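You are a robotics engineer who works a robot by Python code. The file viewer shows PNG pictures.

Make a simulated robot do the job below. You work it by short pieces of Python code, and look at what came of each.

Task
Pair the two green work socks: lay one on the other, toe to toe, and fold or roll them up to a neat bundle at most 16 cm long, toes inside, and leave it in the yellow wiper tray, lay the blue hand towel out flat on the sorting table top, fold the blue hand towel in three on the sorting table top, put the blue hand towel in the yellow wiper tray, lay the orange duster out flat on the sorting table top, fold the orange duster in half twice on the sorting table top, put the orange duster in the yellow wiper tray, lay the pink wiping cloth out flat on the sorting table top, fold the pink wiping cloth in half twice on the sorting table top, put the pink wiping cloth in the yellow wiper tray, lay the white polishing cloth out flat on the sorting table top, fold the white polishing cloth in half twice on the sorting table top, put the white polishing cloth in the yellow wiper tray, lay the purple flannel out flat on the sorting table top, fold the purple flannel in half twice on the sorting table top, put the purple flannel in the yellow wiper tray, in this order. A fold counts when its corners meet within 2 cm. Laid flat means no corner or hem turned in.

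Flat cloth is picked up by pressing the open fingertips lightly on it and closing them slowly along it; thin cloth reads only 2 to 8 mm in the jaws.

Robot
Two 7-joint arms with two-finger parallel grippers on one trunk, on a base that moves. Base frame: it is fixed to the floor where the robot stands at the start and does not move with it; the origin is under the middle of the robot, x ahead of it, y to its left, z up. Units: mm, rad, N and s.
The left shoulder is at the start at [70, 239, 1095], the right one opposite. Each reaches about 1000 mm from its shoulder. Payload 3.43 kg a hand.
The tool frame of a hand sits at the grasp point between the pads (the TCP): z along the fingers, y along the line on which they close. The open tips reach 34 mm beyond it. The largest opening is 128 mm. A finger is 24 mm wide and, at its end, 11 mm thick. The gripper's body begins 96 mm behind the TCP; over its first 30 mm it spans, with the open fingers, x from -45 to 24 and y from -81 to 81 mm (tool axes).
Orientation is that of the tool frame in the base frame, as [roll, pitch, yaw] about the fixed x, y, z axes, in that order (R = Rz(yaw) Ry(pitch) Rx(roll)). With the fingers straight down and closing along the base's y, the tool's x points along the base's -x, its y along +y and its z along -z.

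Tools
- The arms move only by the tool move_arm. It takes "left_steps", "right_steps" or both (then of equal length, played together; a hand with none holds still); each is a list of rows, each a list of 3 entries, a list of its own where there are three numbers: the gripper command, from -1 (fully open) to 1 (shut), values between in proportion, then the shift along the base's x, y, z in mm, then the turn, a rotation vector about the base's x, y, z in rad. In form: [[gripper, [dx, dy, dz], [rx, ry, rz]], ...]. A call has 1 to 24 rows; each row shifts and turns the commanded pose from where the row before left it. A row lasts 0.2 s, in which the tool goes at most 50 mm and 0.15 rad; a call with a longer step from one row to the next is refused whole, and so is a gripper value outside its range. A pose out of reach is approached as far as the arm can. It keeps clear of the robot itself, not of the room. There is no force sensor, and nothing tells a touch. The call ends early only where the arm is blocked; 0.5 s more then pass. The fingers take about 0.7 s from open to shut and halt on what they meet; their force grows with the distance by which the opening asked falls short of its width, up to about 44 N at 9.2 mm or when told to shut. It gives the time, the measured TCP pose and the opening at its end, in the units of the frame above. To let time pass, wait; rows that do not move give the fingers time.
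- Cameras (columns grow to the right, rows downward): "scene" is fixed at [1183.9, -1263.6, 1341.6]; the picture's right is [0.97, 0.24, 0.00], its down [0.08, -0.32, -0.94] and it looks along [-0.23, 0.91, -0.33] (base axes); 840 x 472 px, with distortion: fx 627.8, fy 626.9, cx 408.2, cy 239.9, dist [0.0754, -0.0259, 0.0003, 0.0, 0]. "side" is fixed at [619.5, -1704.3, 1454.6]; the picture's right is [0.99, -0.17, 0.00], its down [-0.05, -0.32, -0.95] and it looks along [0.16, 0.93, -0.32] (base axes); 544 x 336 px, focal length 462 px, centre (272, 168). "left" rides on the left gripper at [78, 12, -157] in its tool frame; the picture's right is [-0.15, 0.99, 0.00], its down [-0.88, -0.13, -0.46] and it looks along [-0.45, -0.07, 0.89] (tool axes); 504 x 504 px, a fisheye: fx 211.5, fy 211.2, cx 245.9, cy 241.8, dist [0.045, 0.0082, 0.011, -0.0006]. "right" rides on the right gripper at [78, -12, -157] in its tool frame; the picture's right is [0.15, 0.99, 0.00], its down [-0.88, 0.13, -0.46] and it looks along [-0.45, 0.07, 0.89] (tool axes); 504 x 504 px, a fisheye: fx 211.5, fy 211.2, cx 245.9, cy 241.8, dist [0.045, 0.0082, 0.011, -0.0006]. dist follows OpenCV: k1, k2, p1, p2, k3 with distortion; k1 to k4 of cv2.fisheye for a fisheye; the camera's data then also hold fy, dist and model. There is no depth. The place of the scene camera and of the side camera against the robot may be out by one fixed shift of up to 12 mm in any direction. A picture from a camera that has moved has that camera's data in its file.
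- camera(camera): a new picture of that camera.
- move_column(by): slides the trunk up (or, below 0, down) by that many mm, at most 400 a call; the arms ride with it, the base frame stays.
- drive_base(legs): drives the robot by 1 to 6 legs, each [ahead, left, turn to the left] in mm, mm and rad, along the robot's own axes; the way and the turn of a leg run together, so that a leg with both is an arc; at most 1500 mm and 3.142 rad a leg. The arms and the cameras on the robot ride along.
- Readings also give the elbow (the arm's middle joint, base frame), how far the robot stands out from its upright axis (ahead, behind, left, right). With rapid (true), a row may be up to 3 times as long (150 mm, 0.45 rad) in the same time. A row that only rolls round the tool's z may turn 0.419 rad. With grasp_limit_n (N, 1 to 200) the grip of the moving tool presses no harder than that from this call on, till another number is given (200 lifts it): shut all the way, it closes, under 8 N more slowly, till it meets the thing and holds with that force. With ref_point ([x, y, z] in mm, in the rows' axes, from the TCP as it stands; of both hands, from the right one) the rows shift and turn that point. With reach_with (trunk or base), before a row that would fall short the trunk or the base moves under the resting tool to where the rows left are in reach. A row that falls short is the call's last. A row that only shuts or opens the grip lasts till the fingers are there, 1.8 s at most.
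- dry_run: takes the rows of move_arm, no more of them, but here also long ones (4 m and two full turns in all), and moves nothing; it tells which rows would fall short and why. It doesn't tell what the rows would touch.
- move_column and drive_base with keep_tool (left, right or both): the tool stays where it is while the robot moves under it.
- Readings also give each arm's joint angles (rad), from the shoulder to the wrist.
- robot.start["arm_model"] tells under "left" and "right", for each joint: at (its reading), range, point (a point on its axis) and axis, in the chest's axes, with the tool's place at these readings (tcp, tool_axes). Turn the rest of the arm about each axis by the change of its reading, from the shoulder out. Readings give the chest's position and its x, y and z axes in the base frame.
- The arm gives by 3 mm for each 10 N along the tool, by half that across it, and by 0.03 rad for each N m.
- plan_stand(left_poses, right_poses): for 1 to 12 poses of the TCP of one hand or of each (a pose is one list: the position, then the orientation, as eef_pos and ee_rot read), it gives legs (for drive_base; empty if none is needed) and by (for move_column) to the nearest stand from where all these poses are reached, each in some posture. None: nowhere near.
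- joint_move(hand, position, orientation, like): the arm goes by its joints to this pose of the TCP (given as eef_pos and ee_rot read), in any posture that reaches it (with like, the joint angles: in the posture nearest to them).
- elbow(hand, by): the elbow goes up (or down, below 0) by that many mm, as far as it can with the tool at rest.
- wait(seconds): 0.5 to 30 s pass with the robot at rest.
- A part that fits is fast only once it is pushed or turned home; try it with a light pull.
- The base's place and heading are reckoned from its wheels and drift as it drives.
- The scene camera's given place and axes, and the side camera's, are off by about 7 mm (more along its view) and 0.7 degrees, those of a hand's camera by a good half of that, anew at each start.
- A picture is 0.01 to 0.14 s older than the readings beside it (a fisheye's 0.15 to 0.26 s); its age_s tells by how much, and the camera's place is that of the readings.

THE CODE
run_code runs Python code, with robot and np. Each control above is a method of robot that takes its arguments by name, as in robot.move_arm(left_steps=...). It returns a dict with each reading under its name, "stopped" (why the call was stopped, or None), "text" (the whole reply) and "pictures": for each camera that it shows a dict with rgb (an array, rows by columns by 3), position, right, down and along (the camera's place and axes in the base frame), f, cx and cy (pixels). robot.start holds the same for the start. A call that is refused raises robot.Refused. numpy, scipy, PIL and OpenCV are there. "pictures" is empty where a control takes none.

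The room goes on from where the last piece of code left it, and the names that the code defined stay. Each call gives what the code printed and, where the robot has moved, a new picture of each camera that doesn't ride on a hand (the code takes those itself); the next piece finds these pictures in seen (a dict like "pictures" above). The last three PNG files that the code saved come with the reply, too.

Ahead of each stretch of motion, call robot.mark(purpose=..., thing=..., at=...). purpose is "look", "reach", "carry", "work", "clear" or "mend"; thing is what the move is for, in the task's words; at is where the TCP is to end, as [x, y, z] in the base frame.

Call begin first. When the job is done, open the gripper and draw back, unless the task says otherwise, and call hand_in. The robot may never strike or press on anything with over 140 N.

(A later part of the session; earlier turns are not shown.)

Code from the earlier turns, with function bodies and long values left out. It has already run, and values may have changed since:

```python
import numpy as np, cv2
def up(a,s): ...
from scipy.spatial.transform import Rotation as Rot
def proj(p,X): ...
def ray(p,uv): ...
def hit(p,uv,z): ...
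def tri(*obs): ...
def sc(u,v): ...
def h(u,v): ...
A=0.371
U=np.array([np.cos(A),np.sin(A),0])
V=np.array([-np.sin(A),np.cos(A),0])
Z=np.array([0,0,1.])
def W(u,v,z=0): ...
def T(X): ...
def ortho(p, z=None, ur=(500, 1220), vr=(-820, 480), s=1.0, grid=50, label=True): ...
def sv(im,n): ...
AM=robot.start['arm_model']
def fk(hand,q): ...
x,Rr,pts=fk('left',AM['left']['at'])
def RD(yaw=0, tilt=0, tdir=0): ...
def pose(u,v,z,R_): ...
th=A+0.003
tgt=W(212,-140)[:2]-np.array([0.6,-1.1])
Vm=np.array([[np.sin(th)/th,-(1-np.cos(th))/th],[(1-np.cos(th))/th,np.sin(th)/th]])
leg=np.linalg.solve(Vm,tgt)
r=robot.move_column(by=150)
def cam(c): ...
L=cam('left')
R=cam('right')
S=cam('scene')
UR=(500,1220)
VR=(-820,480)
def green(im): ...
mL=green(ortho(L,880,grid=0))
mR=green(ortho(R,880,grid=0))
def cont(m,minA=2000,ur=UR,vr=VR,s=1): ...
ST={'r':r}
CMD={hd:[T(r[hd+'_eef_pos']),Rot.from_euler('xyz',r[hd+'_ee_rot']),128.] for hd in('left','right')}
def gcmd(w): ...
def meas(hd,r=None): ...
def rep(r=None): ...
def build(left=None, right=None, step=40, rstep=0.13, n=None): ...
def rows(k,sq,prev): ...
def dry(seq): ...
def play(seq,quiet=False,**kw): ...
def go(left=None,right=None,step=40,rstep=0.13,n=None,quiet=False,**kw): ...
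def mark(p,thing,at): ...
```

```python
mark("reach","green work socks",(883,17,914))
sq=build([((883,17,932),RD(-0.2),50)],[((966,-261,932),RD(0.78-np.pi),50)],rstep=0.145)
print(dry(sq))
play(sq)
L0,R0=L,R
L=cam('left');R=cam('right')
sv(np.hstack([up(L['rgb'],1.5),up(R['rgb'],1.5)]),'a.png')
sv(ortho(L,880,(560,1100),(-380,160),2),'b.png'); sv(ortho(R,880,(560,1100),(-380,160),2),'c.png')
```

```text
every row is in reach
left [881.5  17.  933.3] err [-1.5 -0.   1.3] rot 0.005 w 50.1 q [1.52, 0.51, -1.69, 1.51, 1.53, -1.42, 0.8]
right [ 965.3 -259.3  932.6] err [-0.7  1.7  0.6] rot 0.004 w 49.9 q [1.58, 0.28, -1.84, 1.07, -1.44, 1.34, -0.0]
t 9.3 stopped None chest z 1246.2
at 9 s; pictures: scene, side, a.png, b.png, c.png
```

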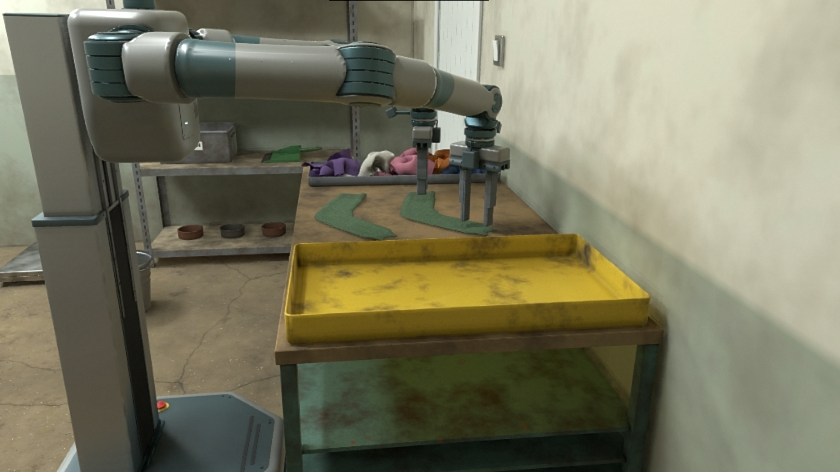

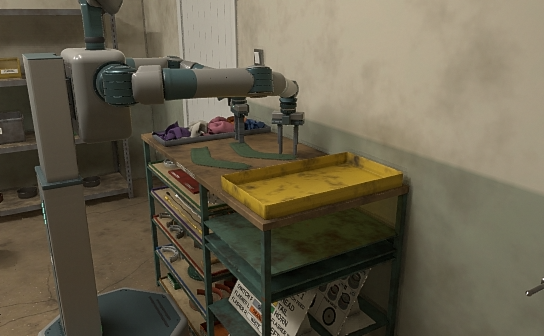

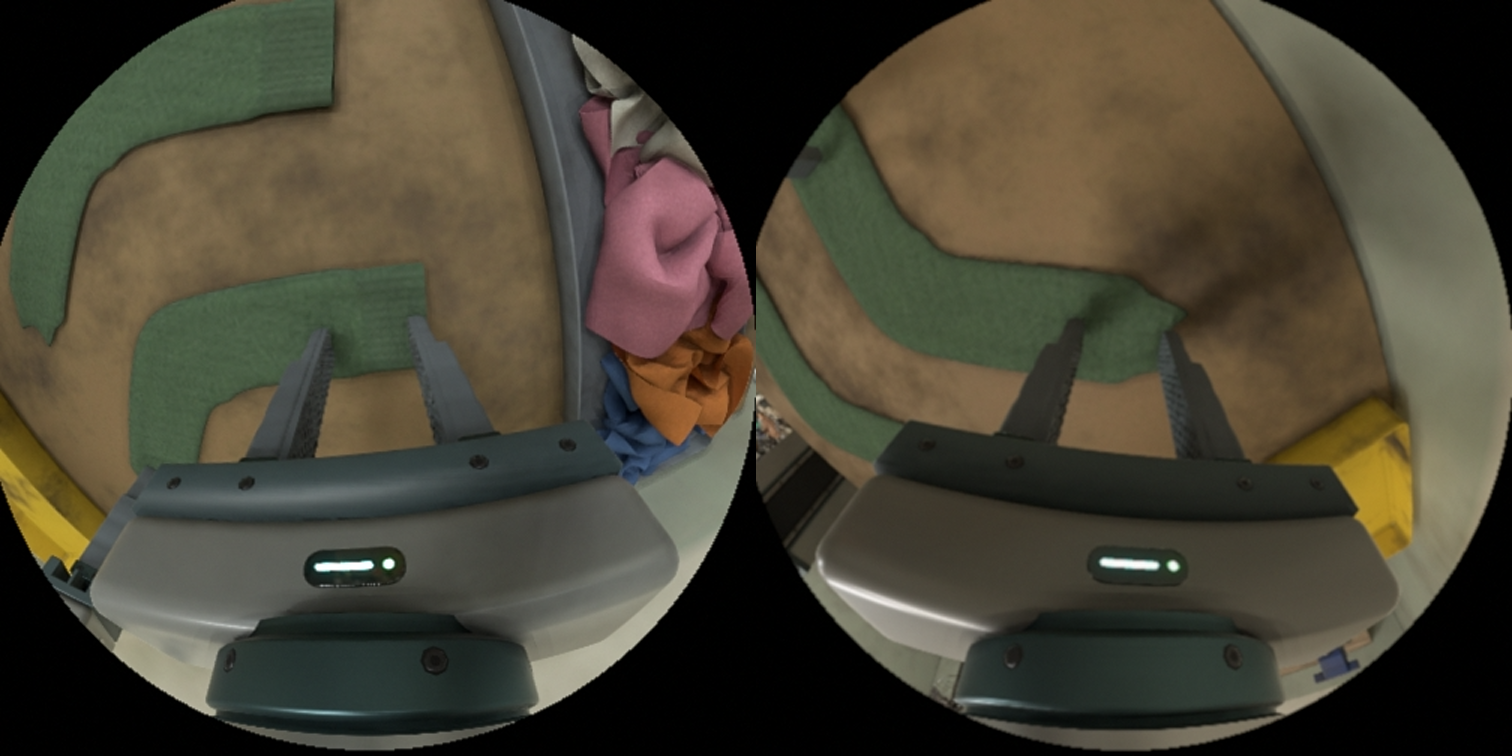

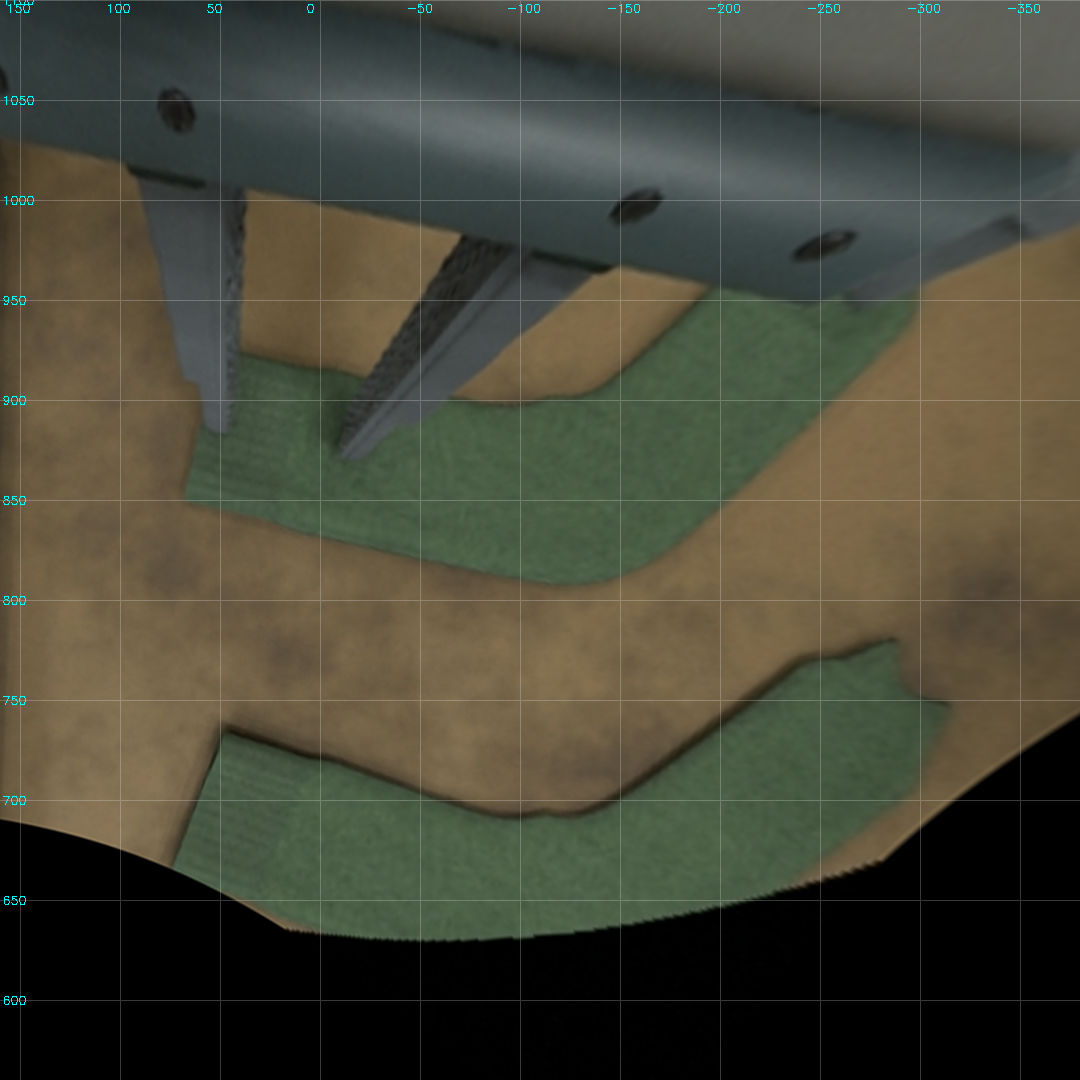

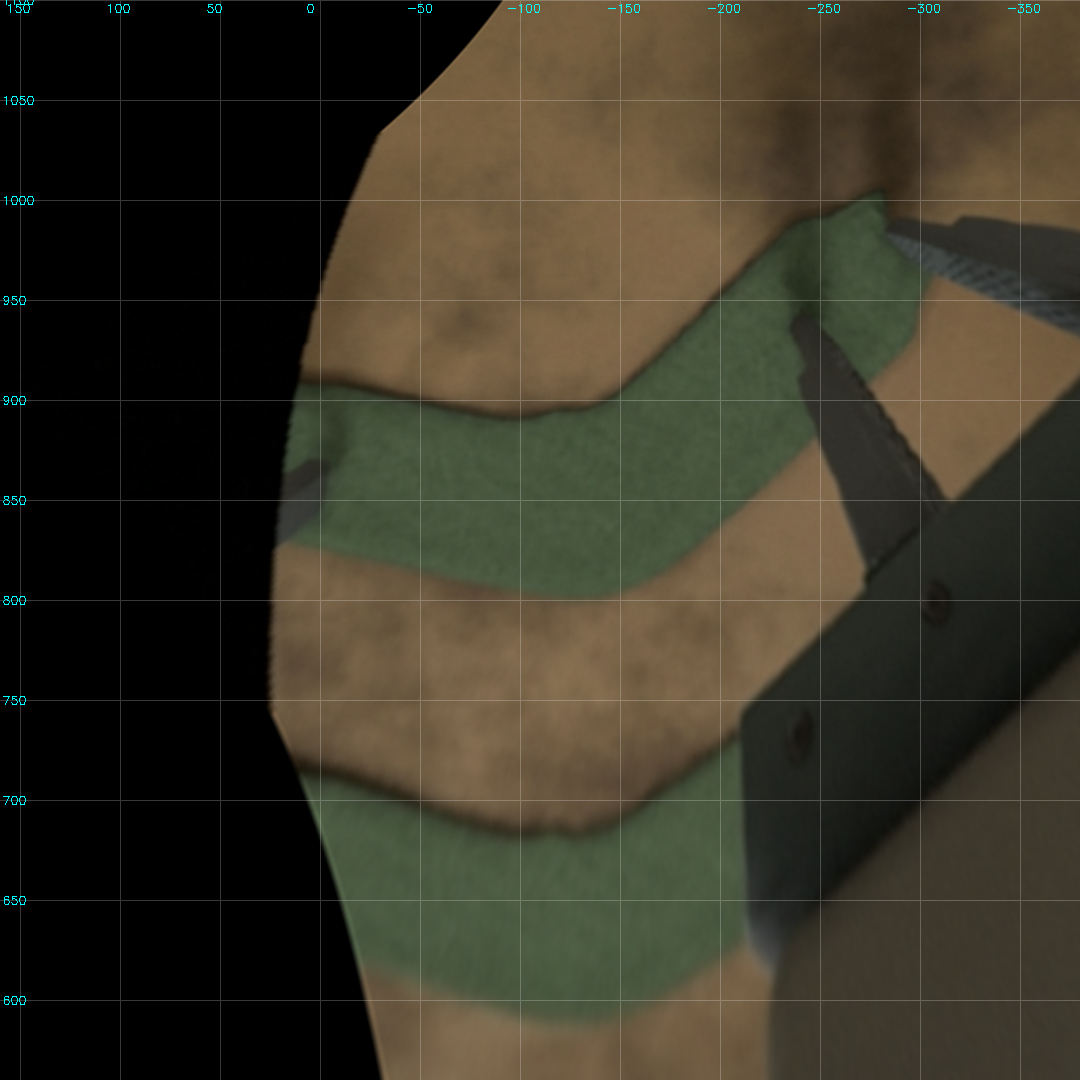

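```python
go([((884,17,917),)],[((961,-256,917),)],step=8)
for z in (914,911.5,909):
    go([((884,17,z),)],[((961,-256,z),)])
    if min(meas(k)[0][2]-z for k in CMD)>2.2: break
L=cam('left');R=cam('right')
sv(np.hstack([up(L['rgb'][130:330,150:370],3.4),up(R['rgb'][130:330,130:350],3.4)]),'a.png')
```

```text
left [881.1  18.3 917.9] err [-2.9  1.3  0.9] rot 0.003 w 50.1 q [1.5, 0.5, -1.69, 1.5, 1.51, -1.4, 0.8]
right [ 960.3 -255.7  916.9] err [-0.7  0.3 -0.1] rot 0.003 w 49.9 q [1.57, 0.28, -1.85, 1.09, -1.45, 1.32, 0.02]
t 11.2 stopped None chest z 1246.1
left [882.2  17.7 916.7] err [-1.8  0.7  2.7] rot 0.003 w 50.1 q [1.5, 0.5, -1.69, 1.5, 1.51, -1.4, 0.8]
right [ 957.5 -255.3  916.8] err [-3.5  0.7  2.8] rot 0.003 w 49.9 q [1.57, 0.28, -1.85, 1.1, -1.45, 1.32, 0.02]
t 11.6 stopped None chest z 1246.1
at 12 s; pictures: scene, side, a.png
```

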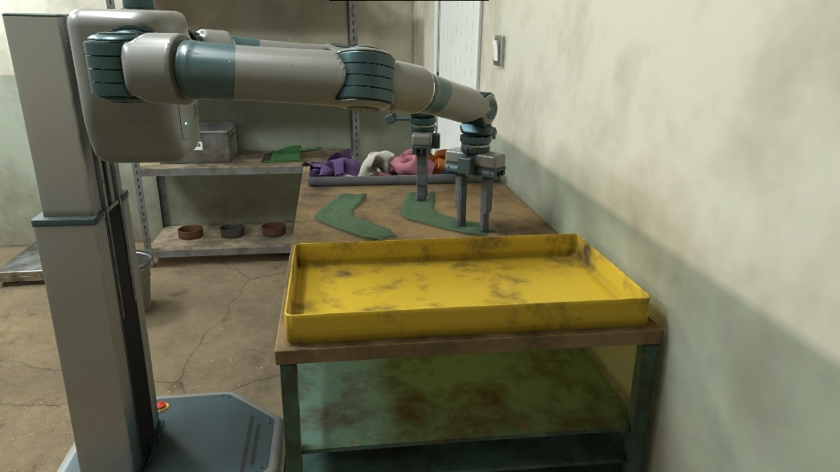

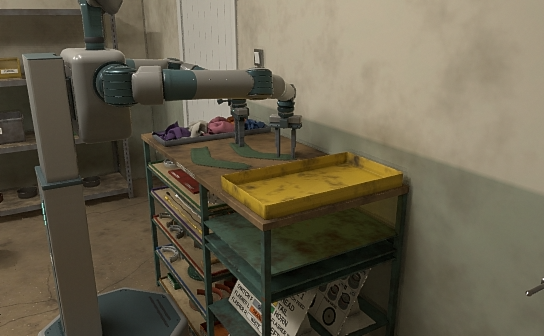

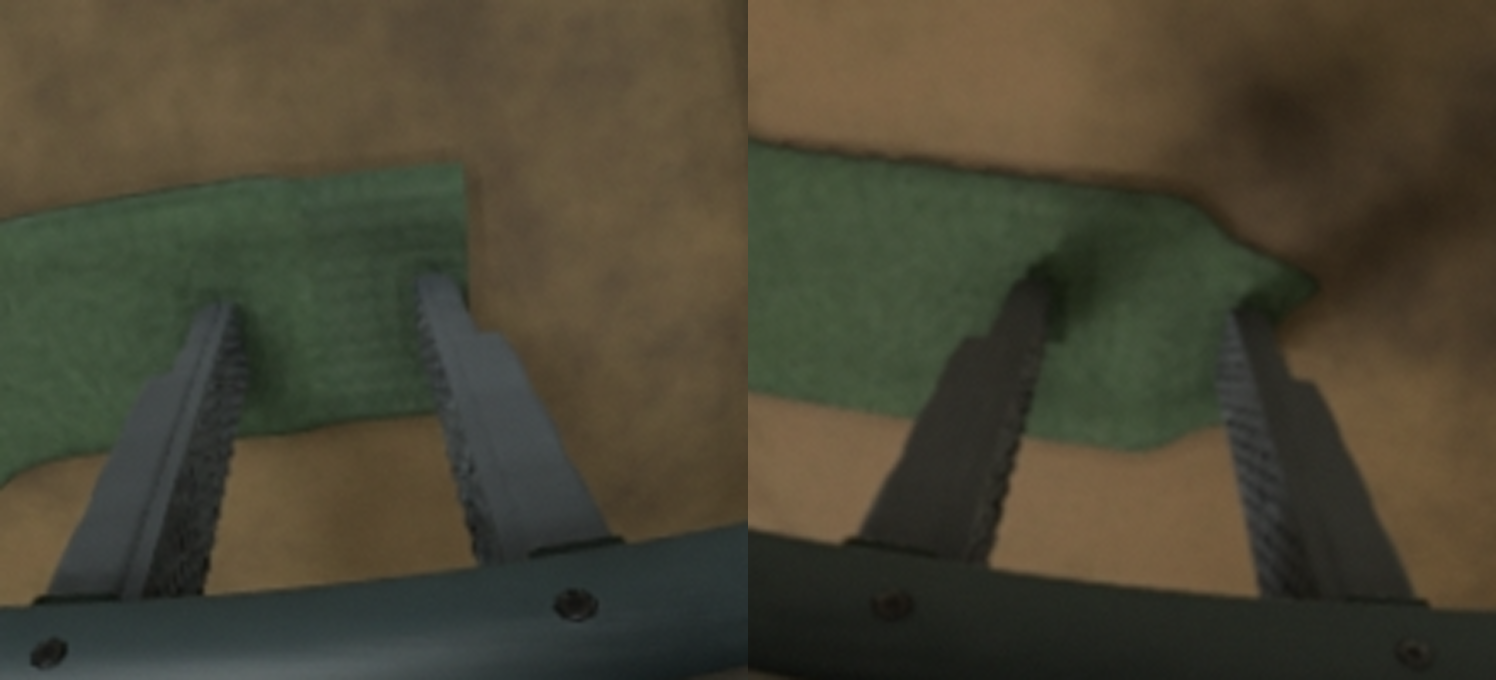

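```python
go([(None,None,0)],[(None,None,0)],n=[7])
L=cam('left');R=cam('right');S=cam('scene')
sv(np.hstack([up(L['rgb'][130:330,150:370],3.4),up(R['rgb'][130:330,130:350],3.4)]),'a.png')
sv(up(S['rgb'][150:260,300:540],5),'b.png')
```

```text
left [882.2  17.1 916.6] err [-1.8  0.1  2.6] rot 0.007 w 2.7 q [1.49, 0.5, -1.69, 1.5, 1.51, -1.4, 0.8]
right [ 958.6 -256.1  918.1] err [-2.4 -0.1  4.1] rot 0.004 w 3.1 q [1.56, 0.29, -1.84, 1.1, -1.45, 1.32, 0.02]
t 14.6 stopped None chest z 1247.8
at 15 s; pictures: scene, side, a.png, b.png
```

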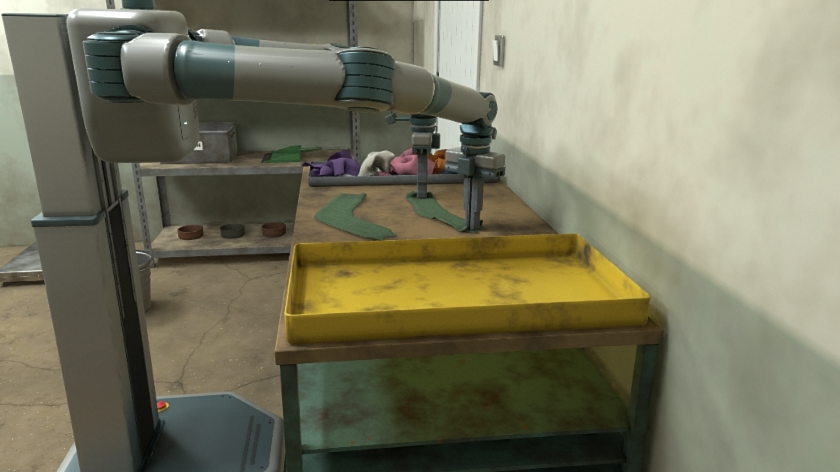

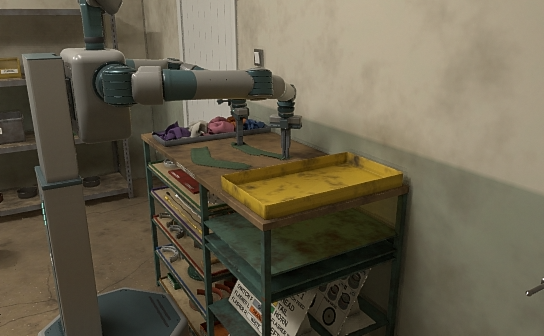

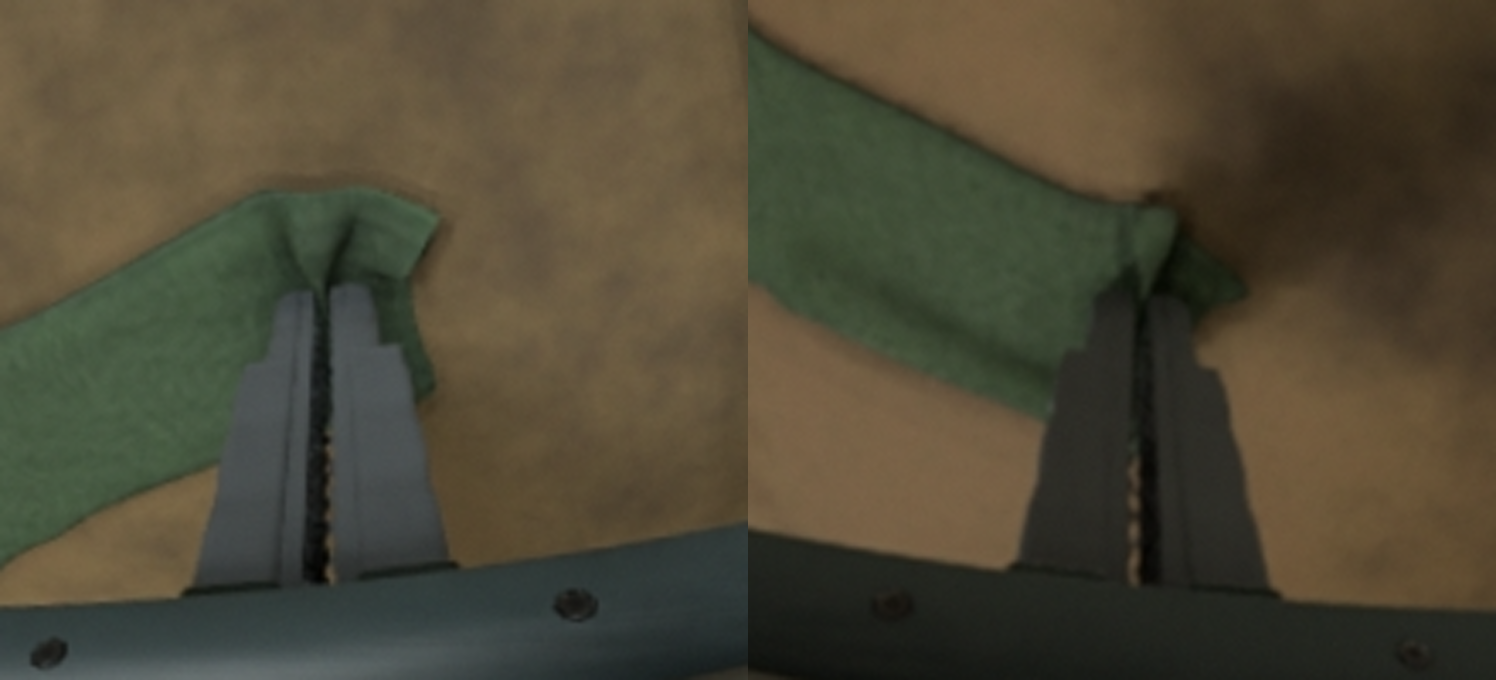

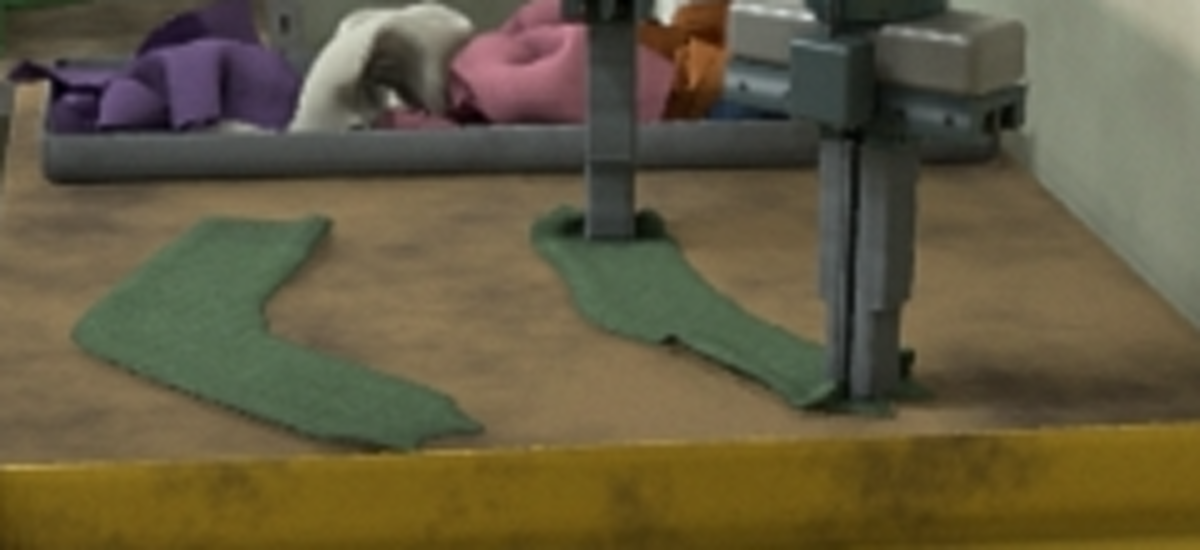

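```python
ZT=882.
mark("carry","green work socks",(682,-2,920))
go([((875,-7,950),),((840,-7,1020),),((625,-5,1030),RD(-0.325))],
   [((940,-239,950),),((900,-239,1020),),((663,-243,1030),RD(0.63-np.pi))],step=[15,25,30])
L=cam('left');R=cam('right');S=cam('scene');D=cam('side')
sv(np.hstack([up(L['rgb'],1.5),up(R['rgb'],1.5)]),'a.png')
sv(np.hstack([up(S['rgb'][110:260,270:450],4),up(D['rgb'][100:200,150:280],6)]),'b.png')
```

```text
left [ 623.6   -4.4 1032.6] err [-1.4  0.6  2.6] rot 0.004 w 2.7 q [1.68, 0.65, -1.61, 2.38, 1.65, -1.52, 1.41]
right [ 662.2 -243.2 1032. ] err [-0.8 -0.2  2. ] rot 0.008 w 3.0 q [1.86, 0.55, -1.83, 2.24, -1.44, 1.34, 1.01]
t 18.4 stopped None chest z 1244.3
at 19 s; pictures: scene, side, a.png, b.png
```

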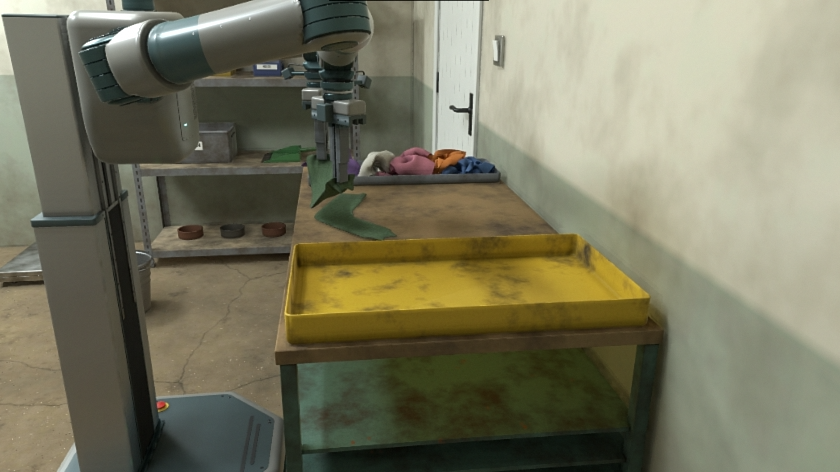

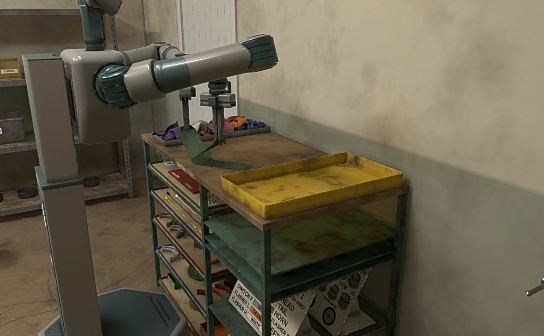

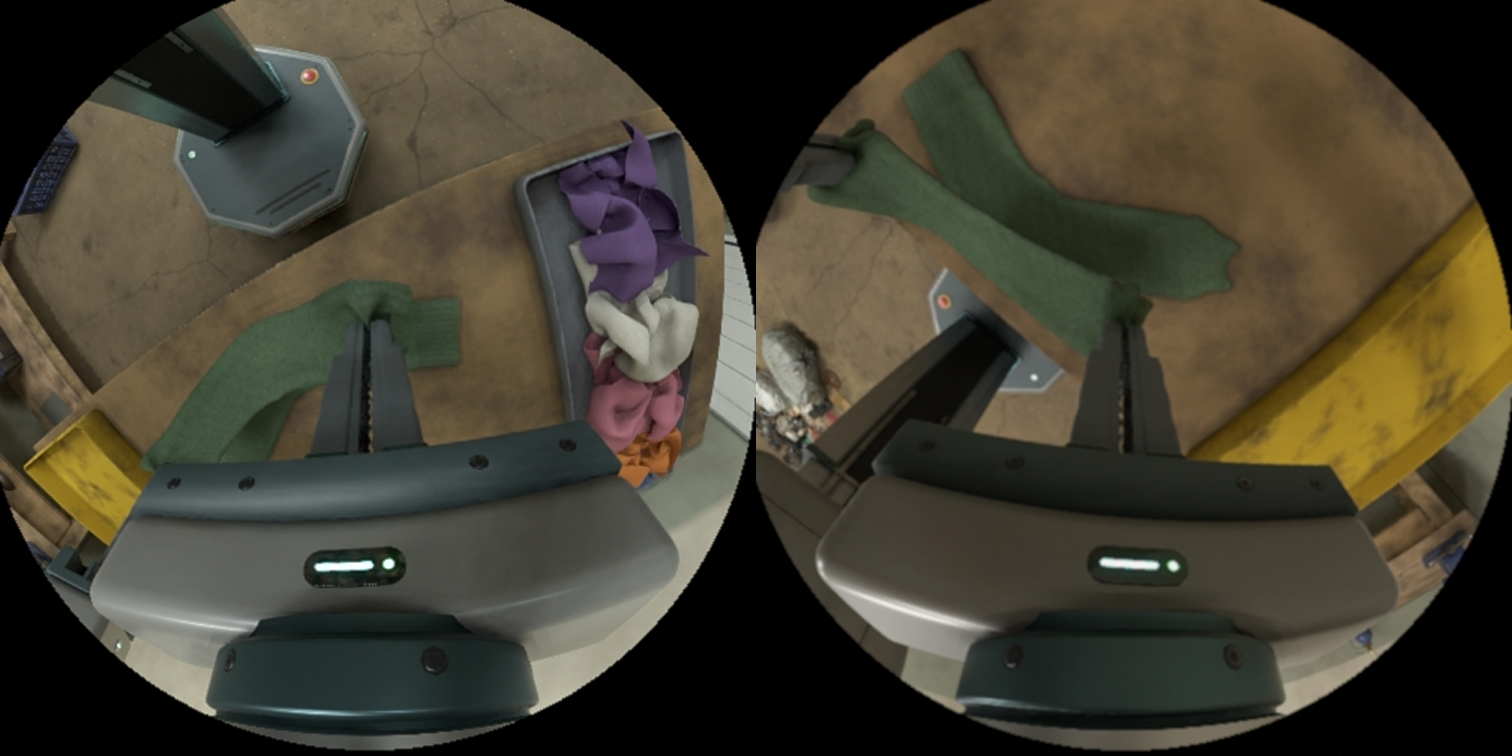

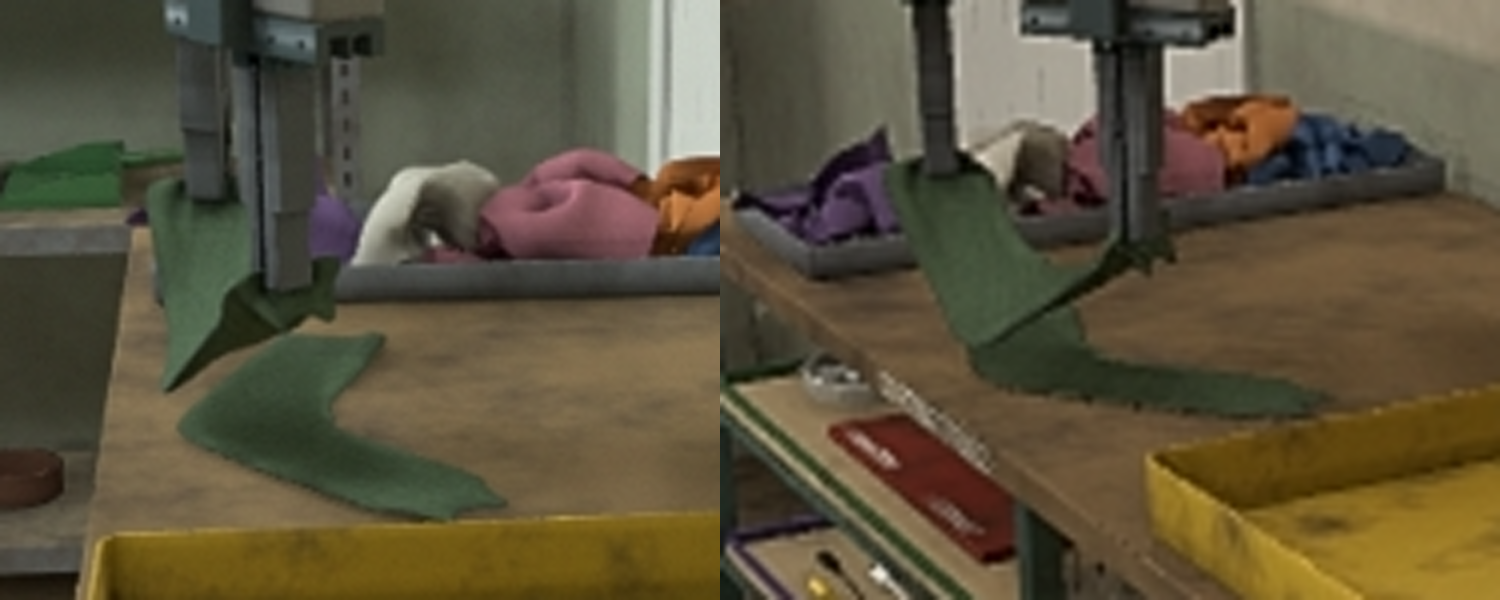

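```python
go([((636,-4,992),),((660,-3,965),),((682,-2,924),)],
   [((674,-242,992),),((698,-241,965),),((720,-240,924),)],step=14)
L=cam('left');R=cam('right');S=cam('scene');D=cam('side')
sv(np.hstack([ortho(L,886,(550,850),(-360,120),1.6),ortho(R,886,(550,850),(-360,120),1.6)]),'a.png')
sv(np.hstack([up(S['rgb'][110:260,270:450],4),up(D['rgb'][100:200,150:280],6)]),'b.png')
```

```text
left [679.6  -2.3 926.3] err [-2.4 -0.3  2.3] rot 0.004 w 2.7 q [1.51, 0.64, -1.74, 2.2, 1.4, -1.43, 1.25]
right [ 716.6 -239.   926.1] err [-3.4  1.   2.1] rot 0.002 w 3.0 q [1.67, 0.5, -1.93, 2.05, -1.65, 1.25, 0.91]
t 25.2 stopped None chest z 1244.3
at 25 s; pictures: scene, side, a.png, b.png
```

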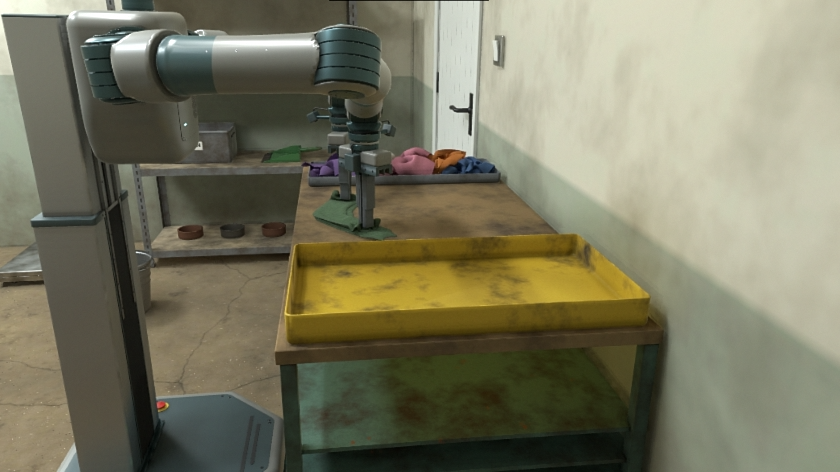

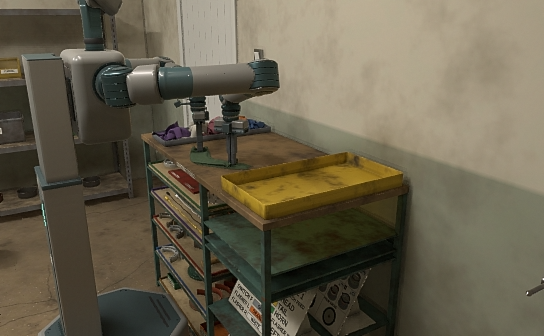

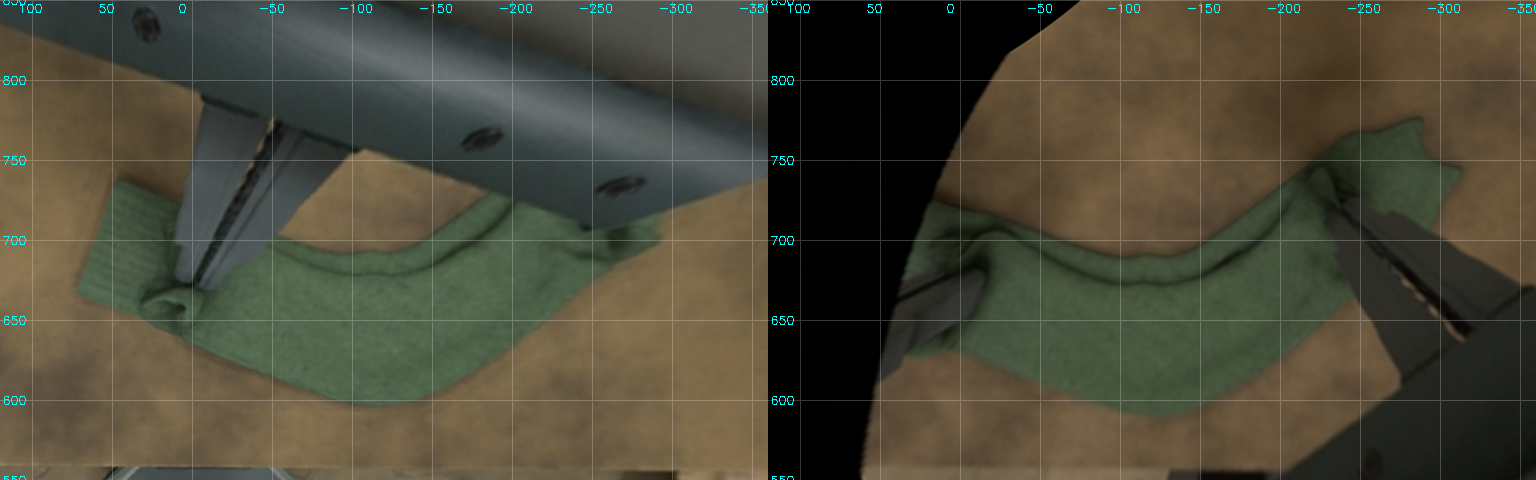

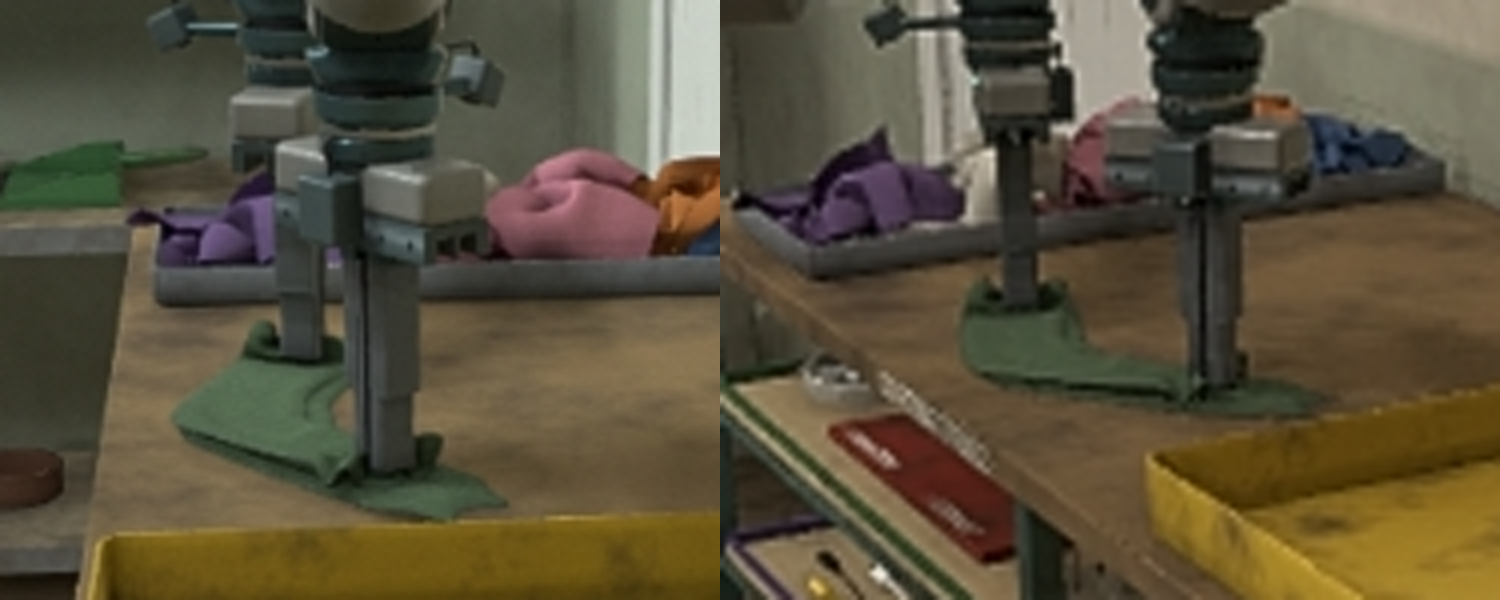

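```python
mark("clear","green work socks",(694,26,950))
go([((686,2,923),),((694,26,923),None,50),((694,26,950),)],
   [((725,-243,923),),((739,-262,923),None,50),((739,-262,950),)],n=[1,5,2])
L=cam('left');R=cam('right');S=cam('scene');D=cam('side')
sv(np.hstack([ortho(L,888,(550,850),(-360,120),1.6),ortho(R,888,(550,850),(-360,120),1.6)]),'a.png')
sv(np.hstack([up(S['rgb'][110:260,270:450],4),up(D['rgb'][100:200,150:280],6)]),'b.png')
sv(np.hstack([up(L['rgb'][130:330,150:370],3.4),up(R['rgb'][130:330,130:350],3.4)]),'c.png')
```

```text
left [691.5  26.2 951.8] err [-2.5  0.2  1.8] rot 0.003 w 50.3 q [1.55, 0.71, -1.72, 2.19, 1.46, -1.45, 1.16]
right [ 736.8 -262.2  950.9] err [-2.2 -0.2  0.9] rot 0.005 w 49.8 q [1.71, 0.56, -1.92, 2.02, -1.58, 1.27, 0.82]
t 27.4 stopped None chest z 1246.7
at 27 s; pictures: scene, side, a.png, b.png, c.png
```

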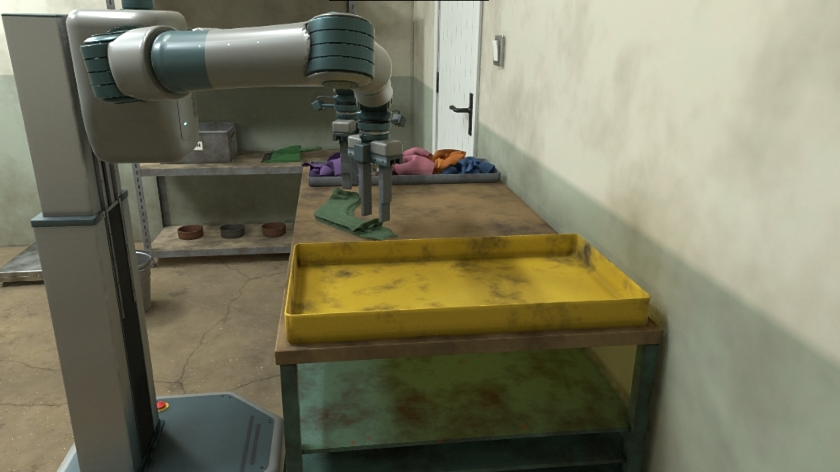

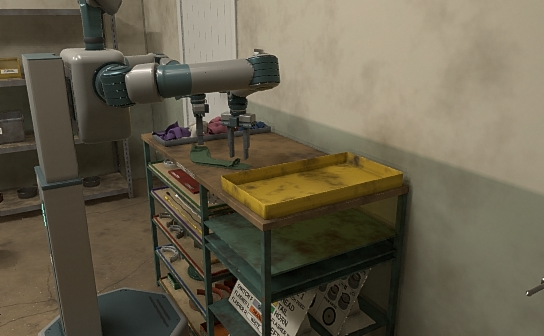

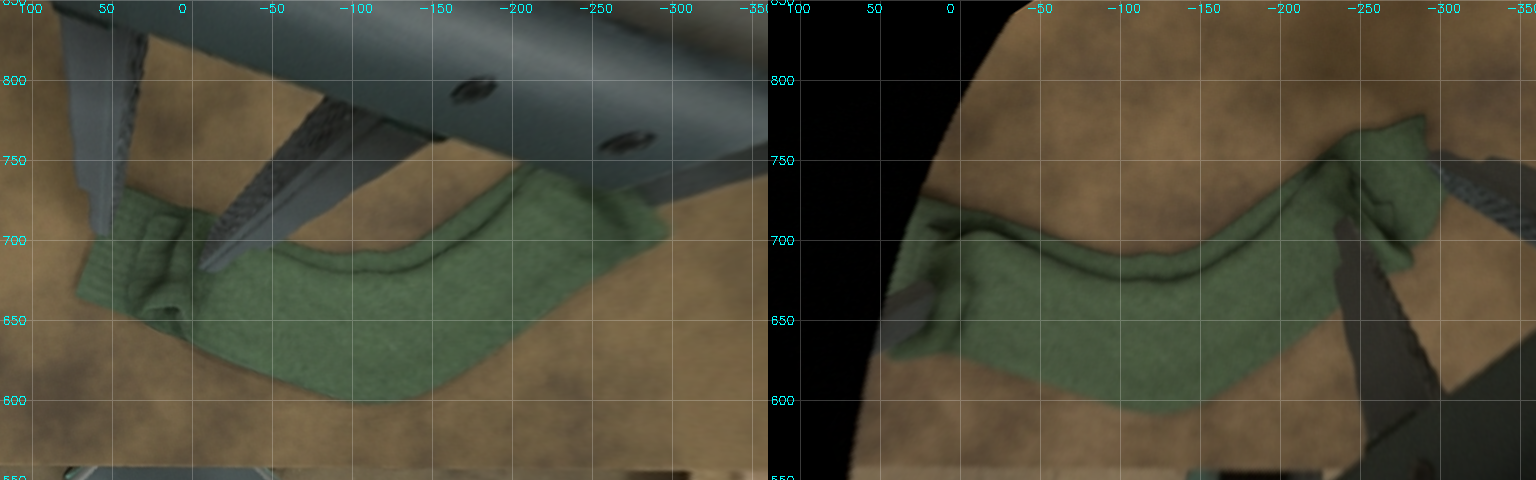

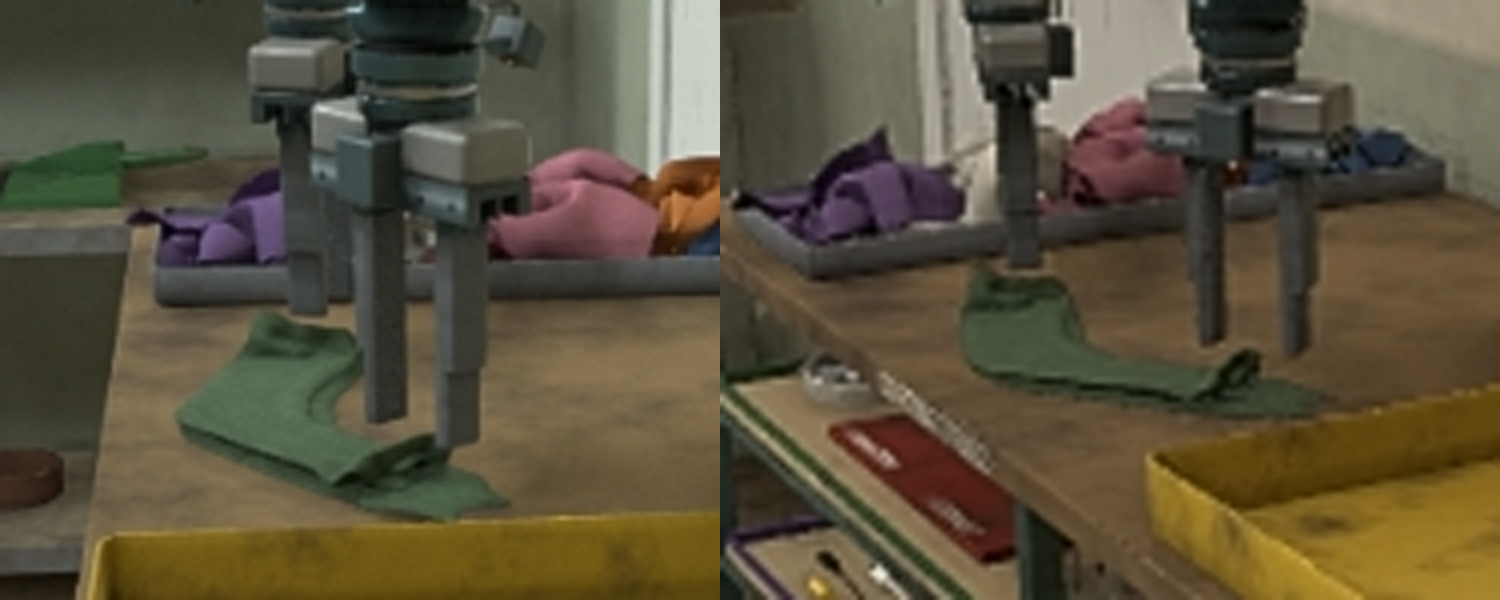

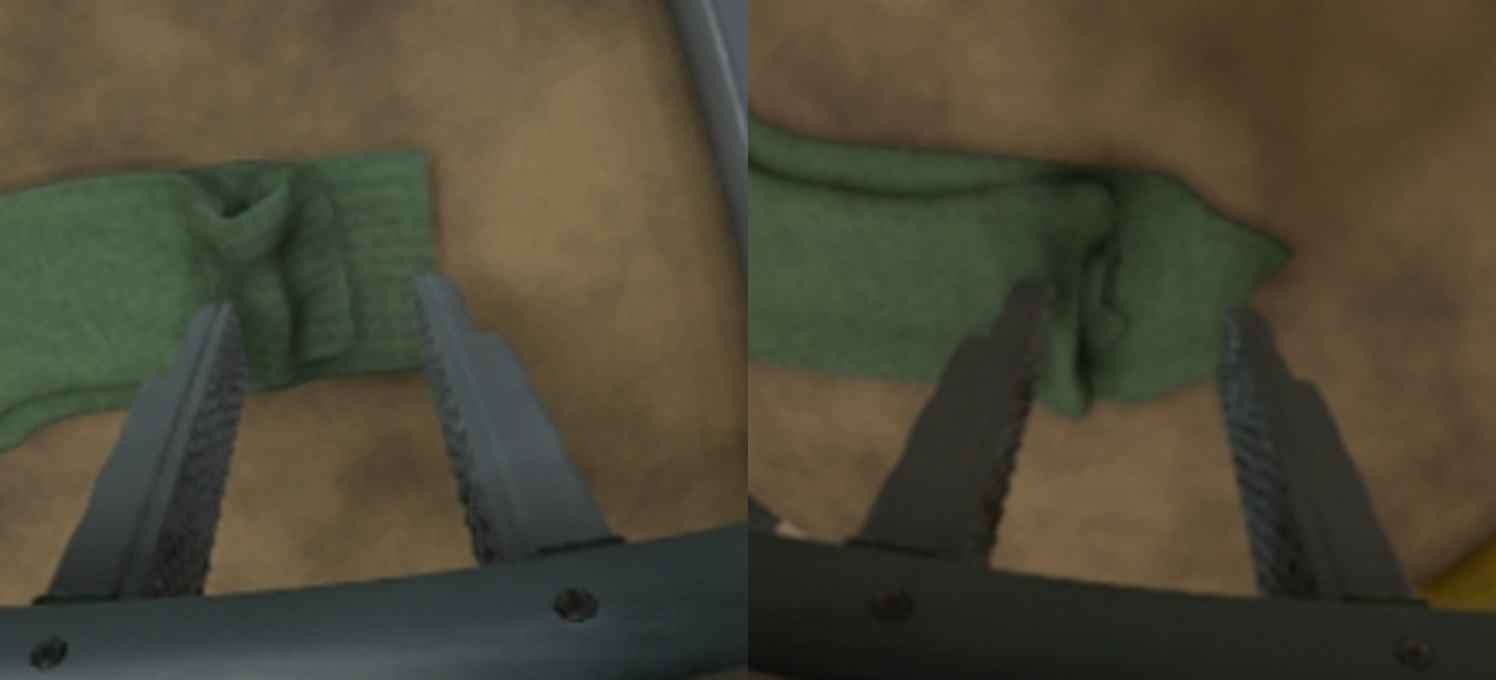

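```python
def avg(c,n=4):
    ps=[cam(c) for i in range(n)]; p=dict(ps[0]); p['rgb']=np.mean([q['rgb'] for q in ps],0).round().astype(np.uint8); return p
def enh(im,g=1.0):
    im=im.astype(float); lo,hi=np.percentile(im,0.5),np.percentile(im,99.7); return (np.clip((im-lo)/(hi-lo),0,1)**g*255).astype(np.uint8)
L=avg('left');R=avg('right');S=avg('scene');D=avg('side')
sv(np.hstack([enh(ortho(L,892,(630,770),(-50,90),5,grid=20)),enh(ortho(R,892,(660,800),(-330,-190),5,grid=20))]),'a.png')
sv(np.hstack([enh(up(S['rgb'][180:245,310:400],10)),enh(up(D['rgb'][135:178,185:255],10))[:650] if False else cv2.resize(enh(D['rgb'][130:185,190:255]),(768,650),interpolation=cv2.INTER_CUBIC)]),'b.png')
```

```text
at 27 s; pictures: a.png, b.png
```

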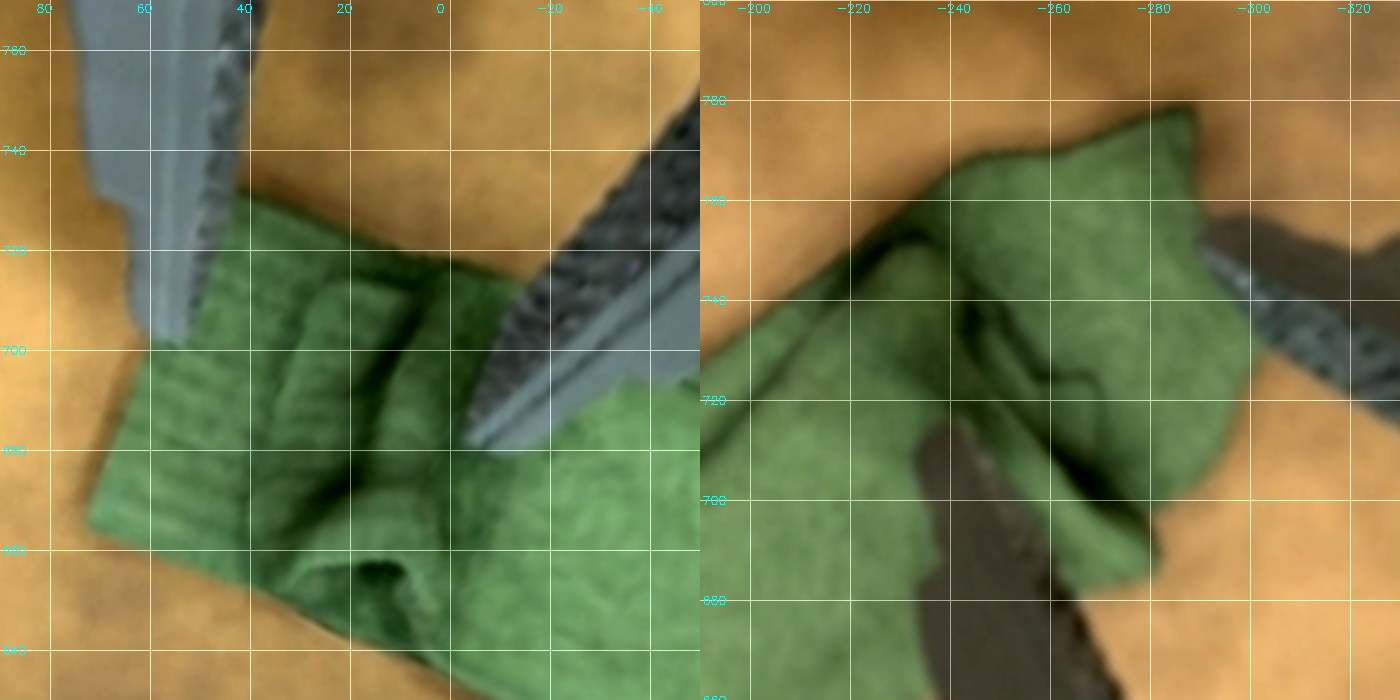

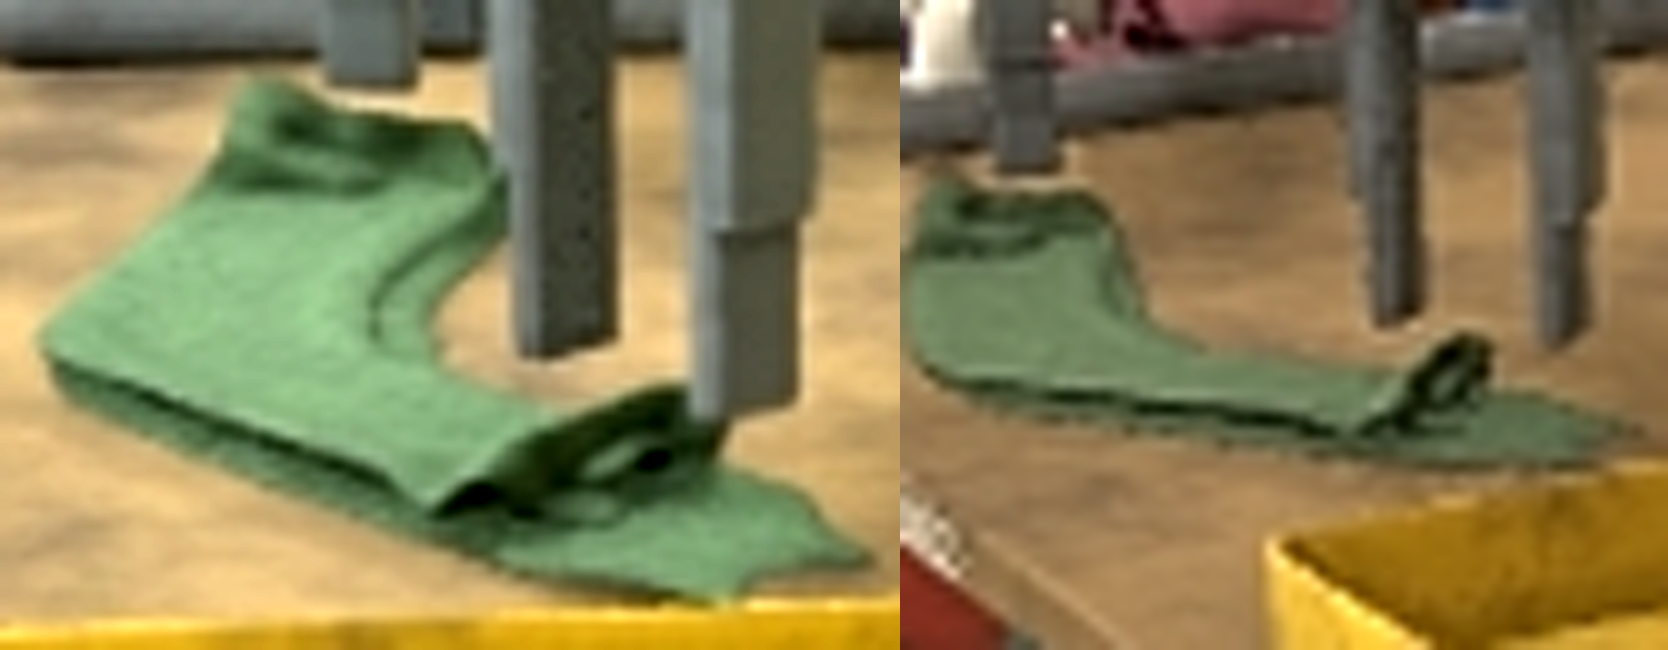

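```python
mark("mend","green work socks",(687,23,917))
go([((682,8,940),None,26),((682,8,917),)],[((717,-243,940),None,22),((717,-243,917),)],step=[20,8])
L=cam('left');R=cam('right')
a=np.hstack([up(L['rgb'][130:330,150:370],3.4),up(R['rgb'][130:330,130:350],3.4)])
go([((687,23,917),None,58)],[((730,-261,917),None,66)],n=[6])
L=cam('left');R=cam('right');S=cam('scene');D=cam('side')
sv(np.vstack([a,np.hstack([up(L['rgb'][130:330,150:370],3.4),up(R['rgb'][130:330,130:350],3.4)])]),'a.png')
sv(np.hstack([enh(up(S['rgb'][180:245,310:400],10)),cv2.resize(enh(D['rgb'][130:185,190:255]),(768,650),interpolation=cv2.INTER_CUBIC)]),'b.png')
```

```text
left [680.9   7.3 919.5] err [-1.1 -0.7  2.5] rot 0.002 w 26.1 q [1.49, 0.66, -1.74, 2.19, 1.38, -1.43, 1.22]
right [ 715.7 -242.2  918.7] err [-1.3  0.8  1.7] rot 0.005 w 21.9 q [1.65, 0.51, -1.93, 2.05, -1.66, 1.25, 0.91]
t 28.8 stopped None chest z 1246.9
left [685.3  23.4 918.9] err [-1.7  0.4  1.9] rot 0.009 w 58.1 q [1.5, 0.7, -1.76, 2.18, 1.39, -1.41, 1.18]
right [ 727.4 -260.6  918.7] err [-2.6  0.4  1.7] rot 0.009 w 66.2 q [1.67, 0.55, -1.96, 2.03, -1.65, 1.23, 0.85]
t 30.3 stopped None chest z 1247.9
at 30 s; pictures: scene, side, a.png, b.png
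```

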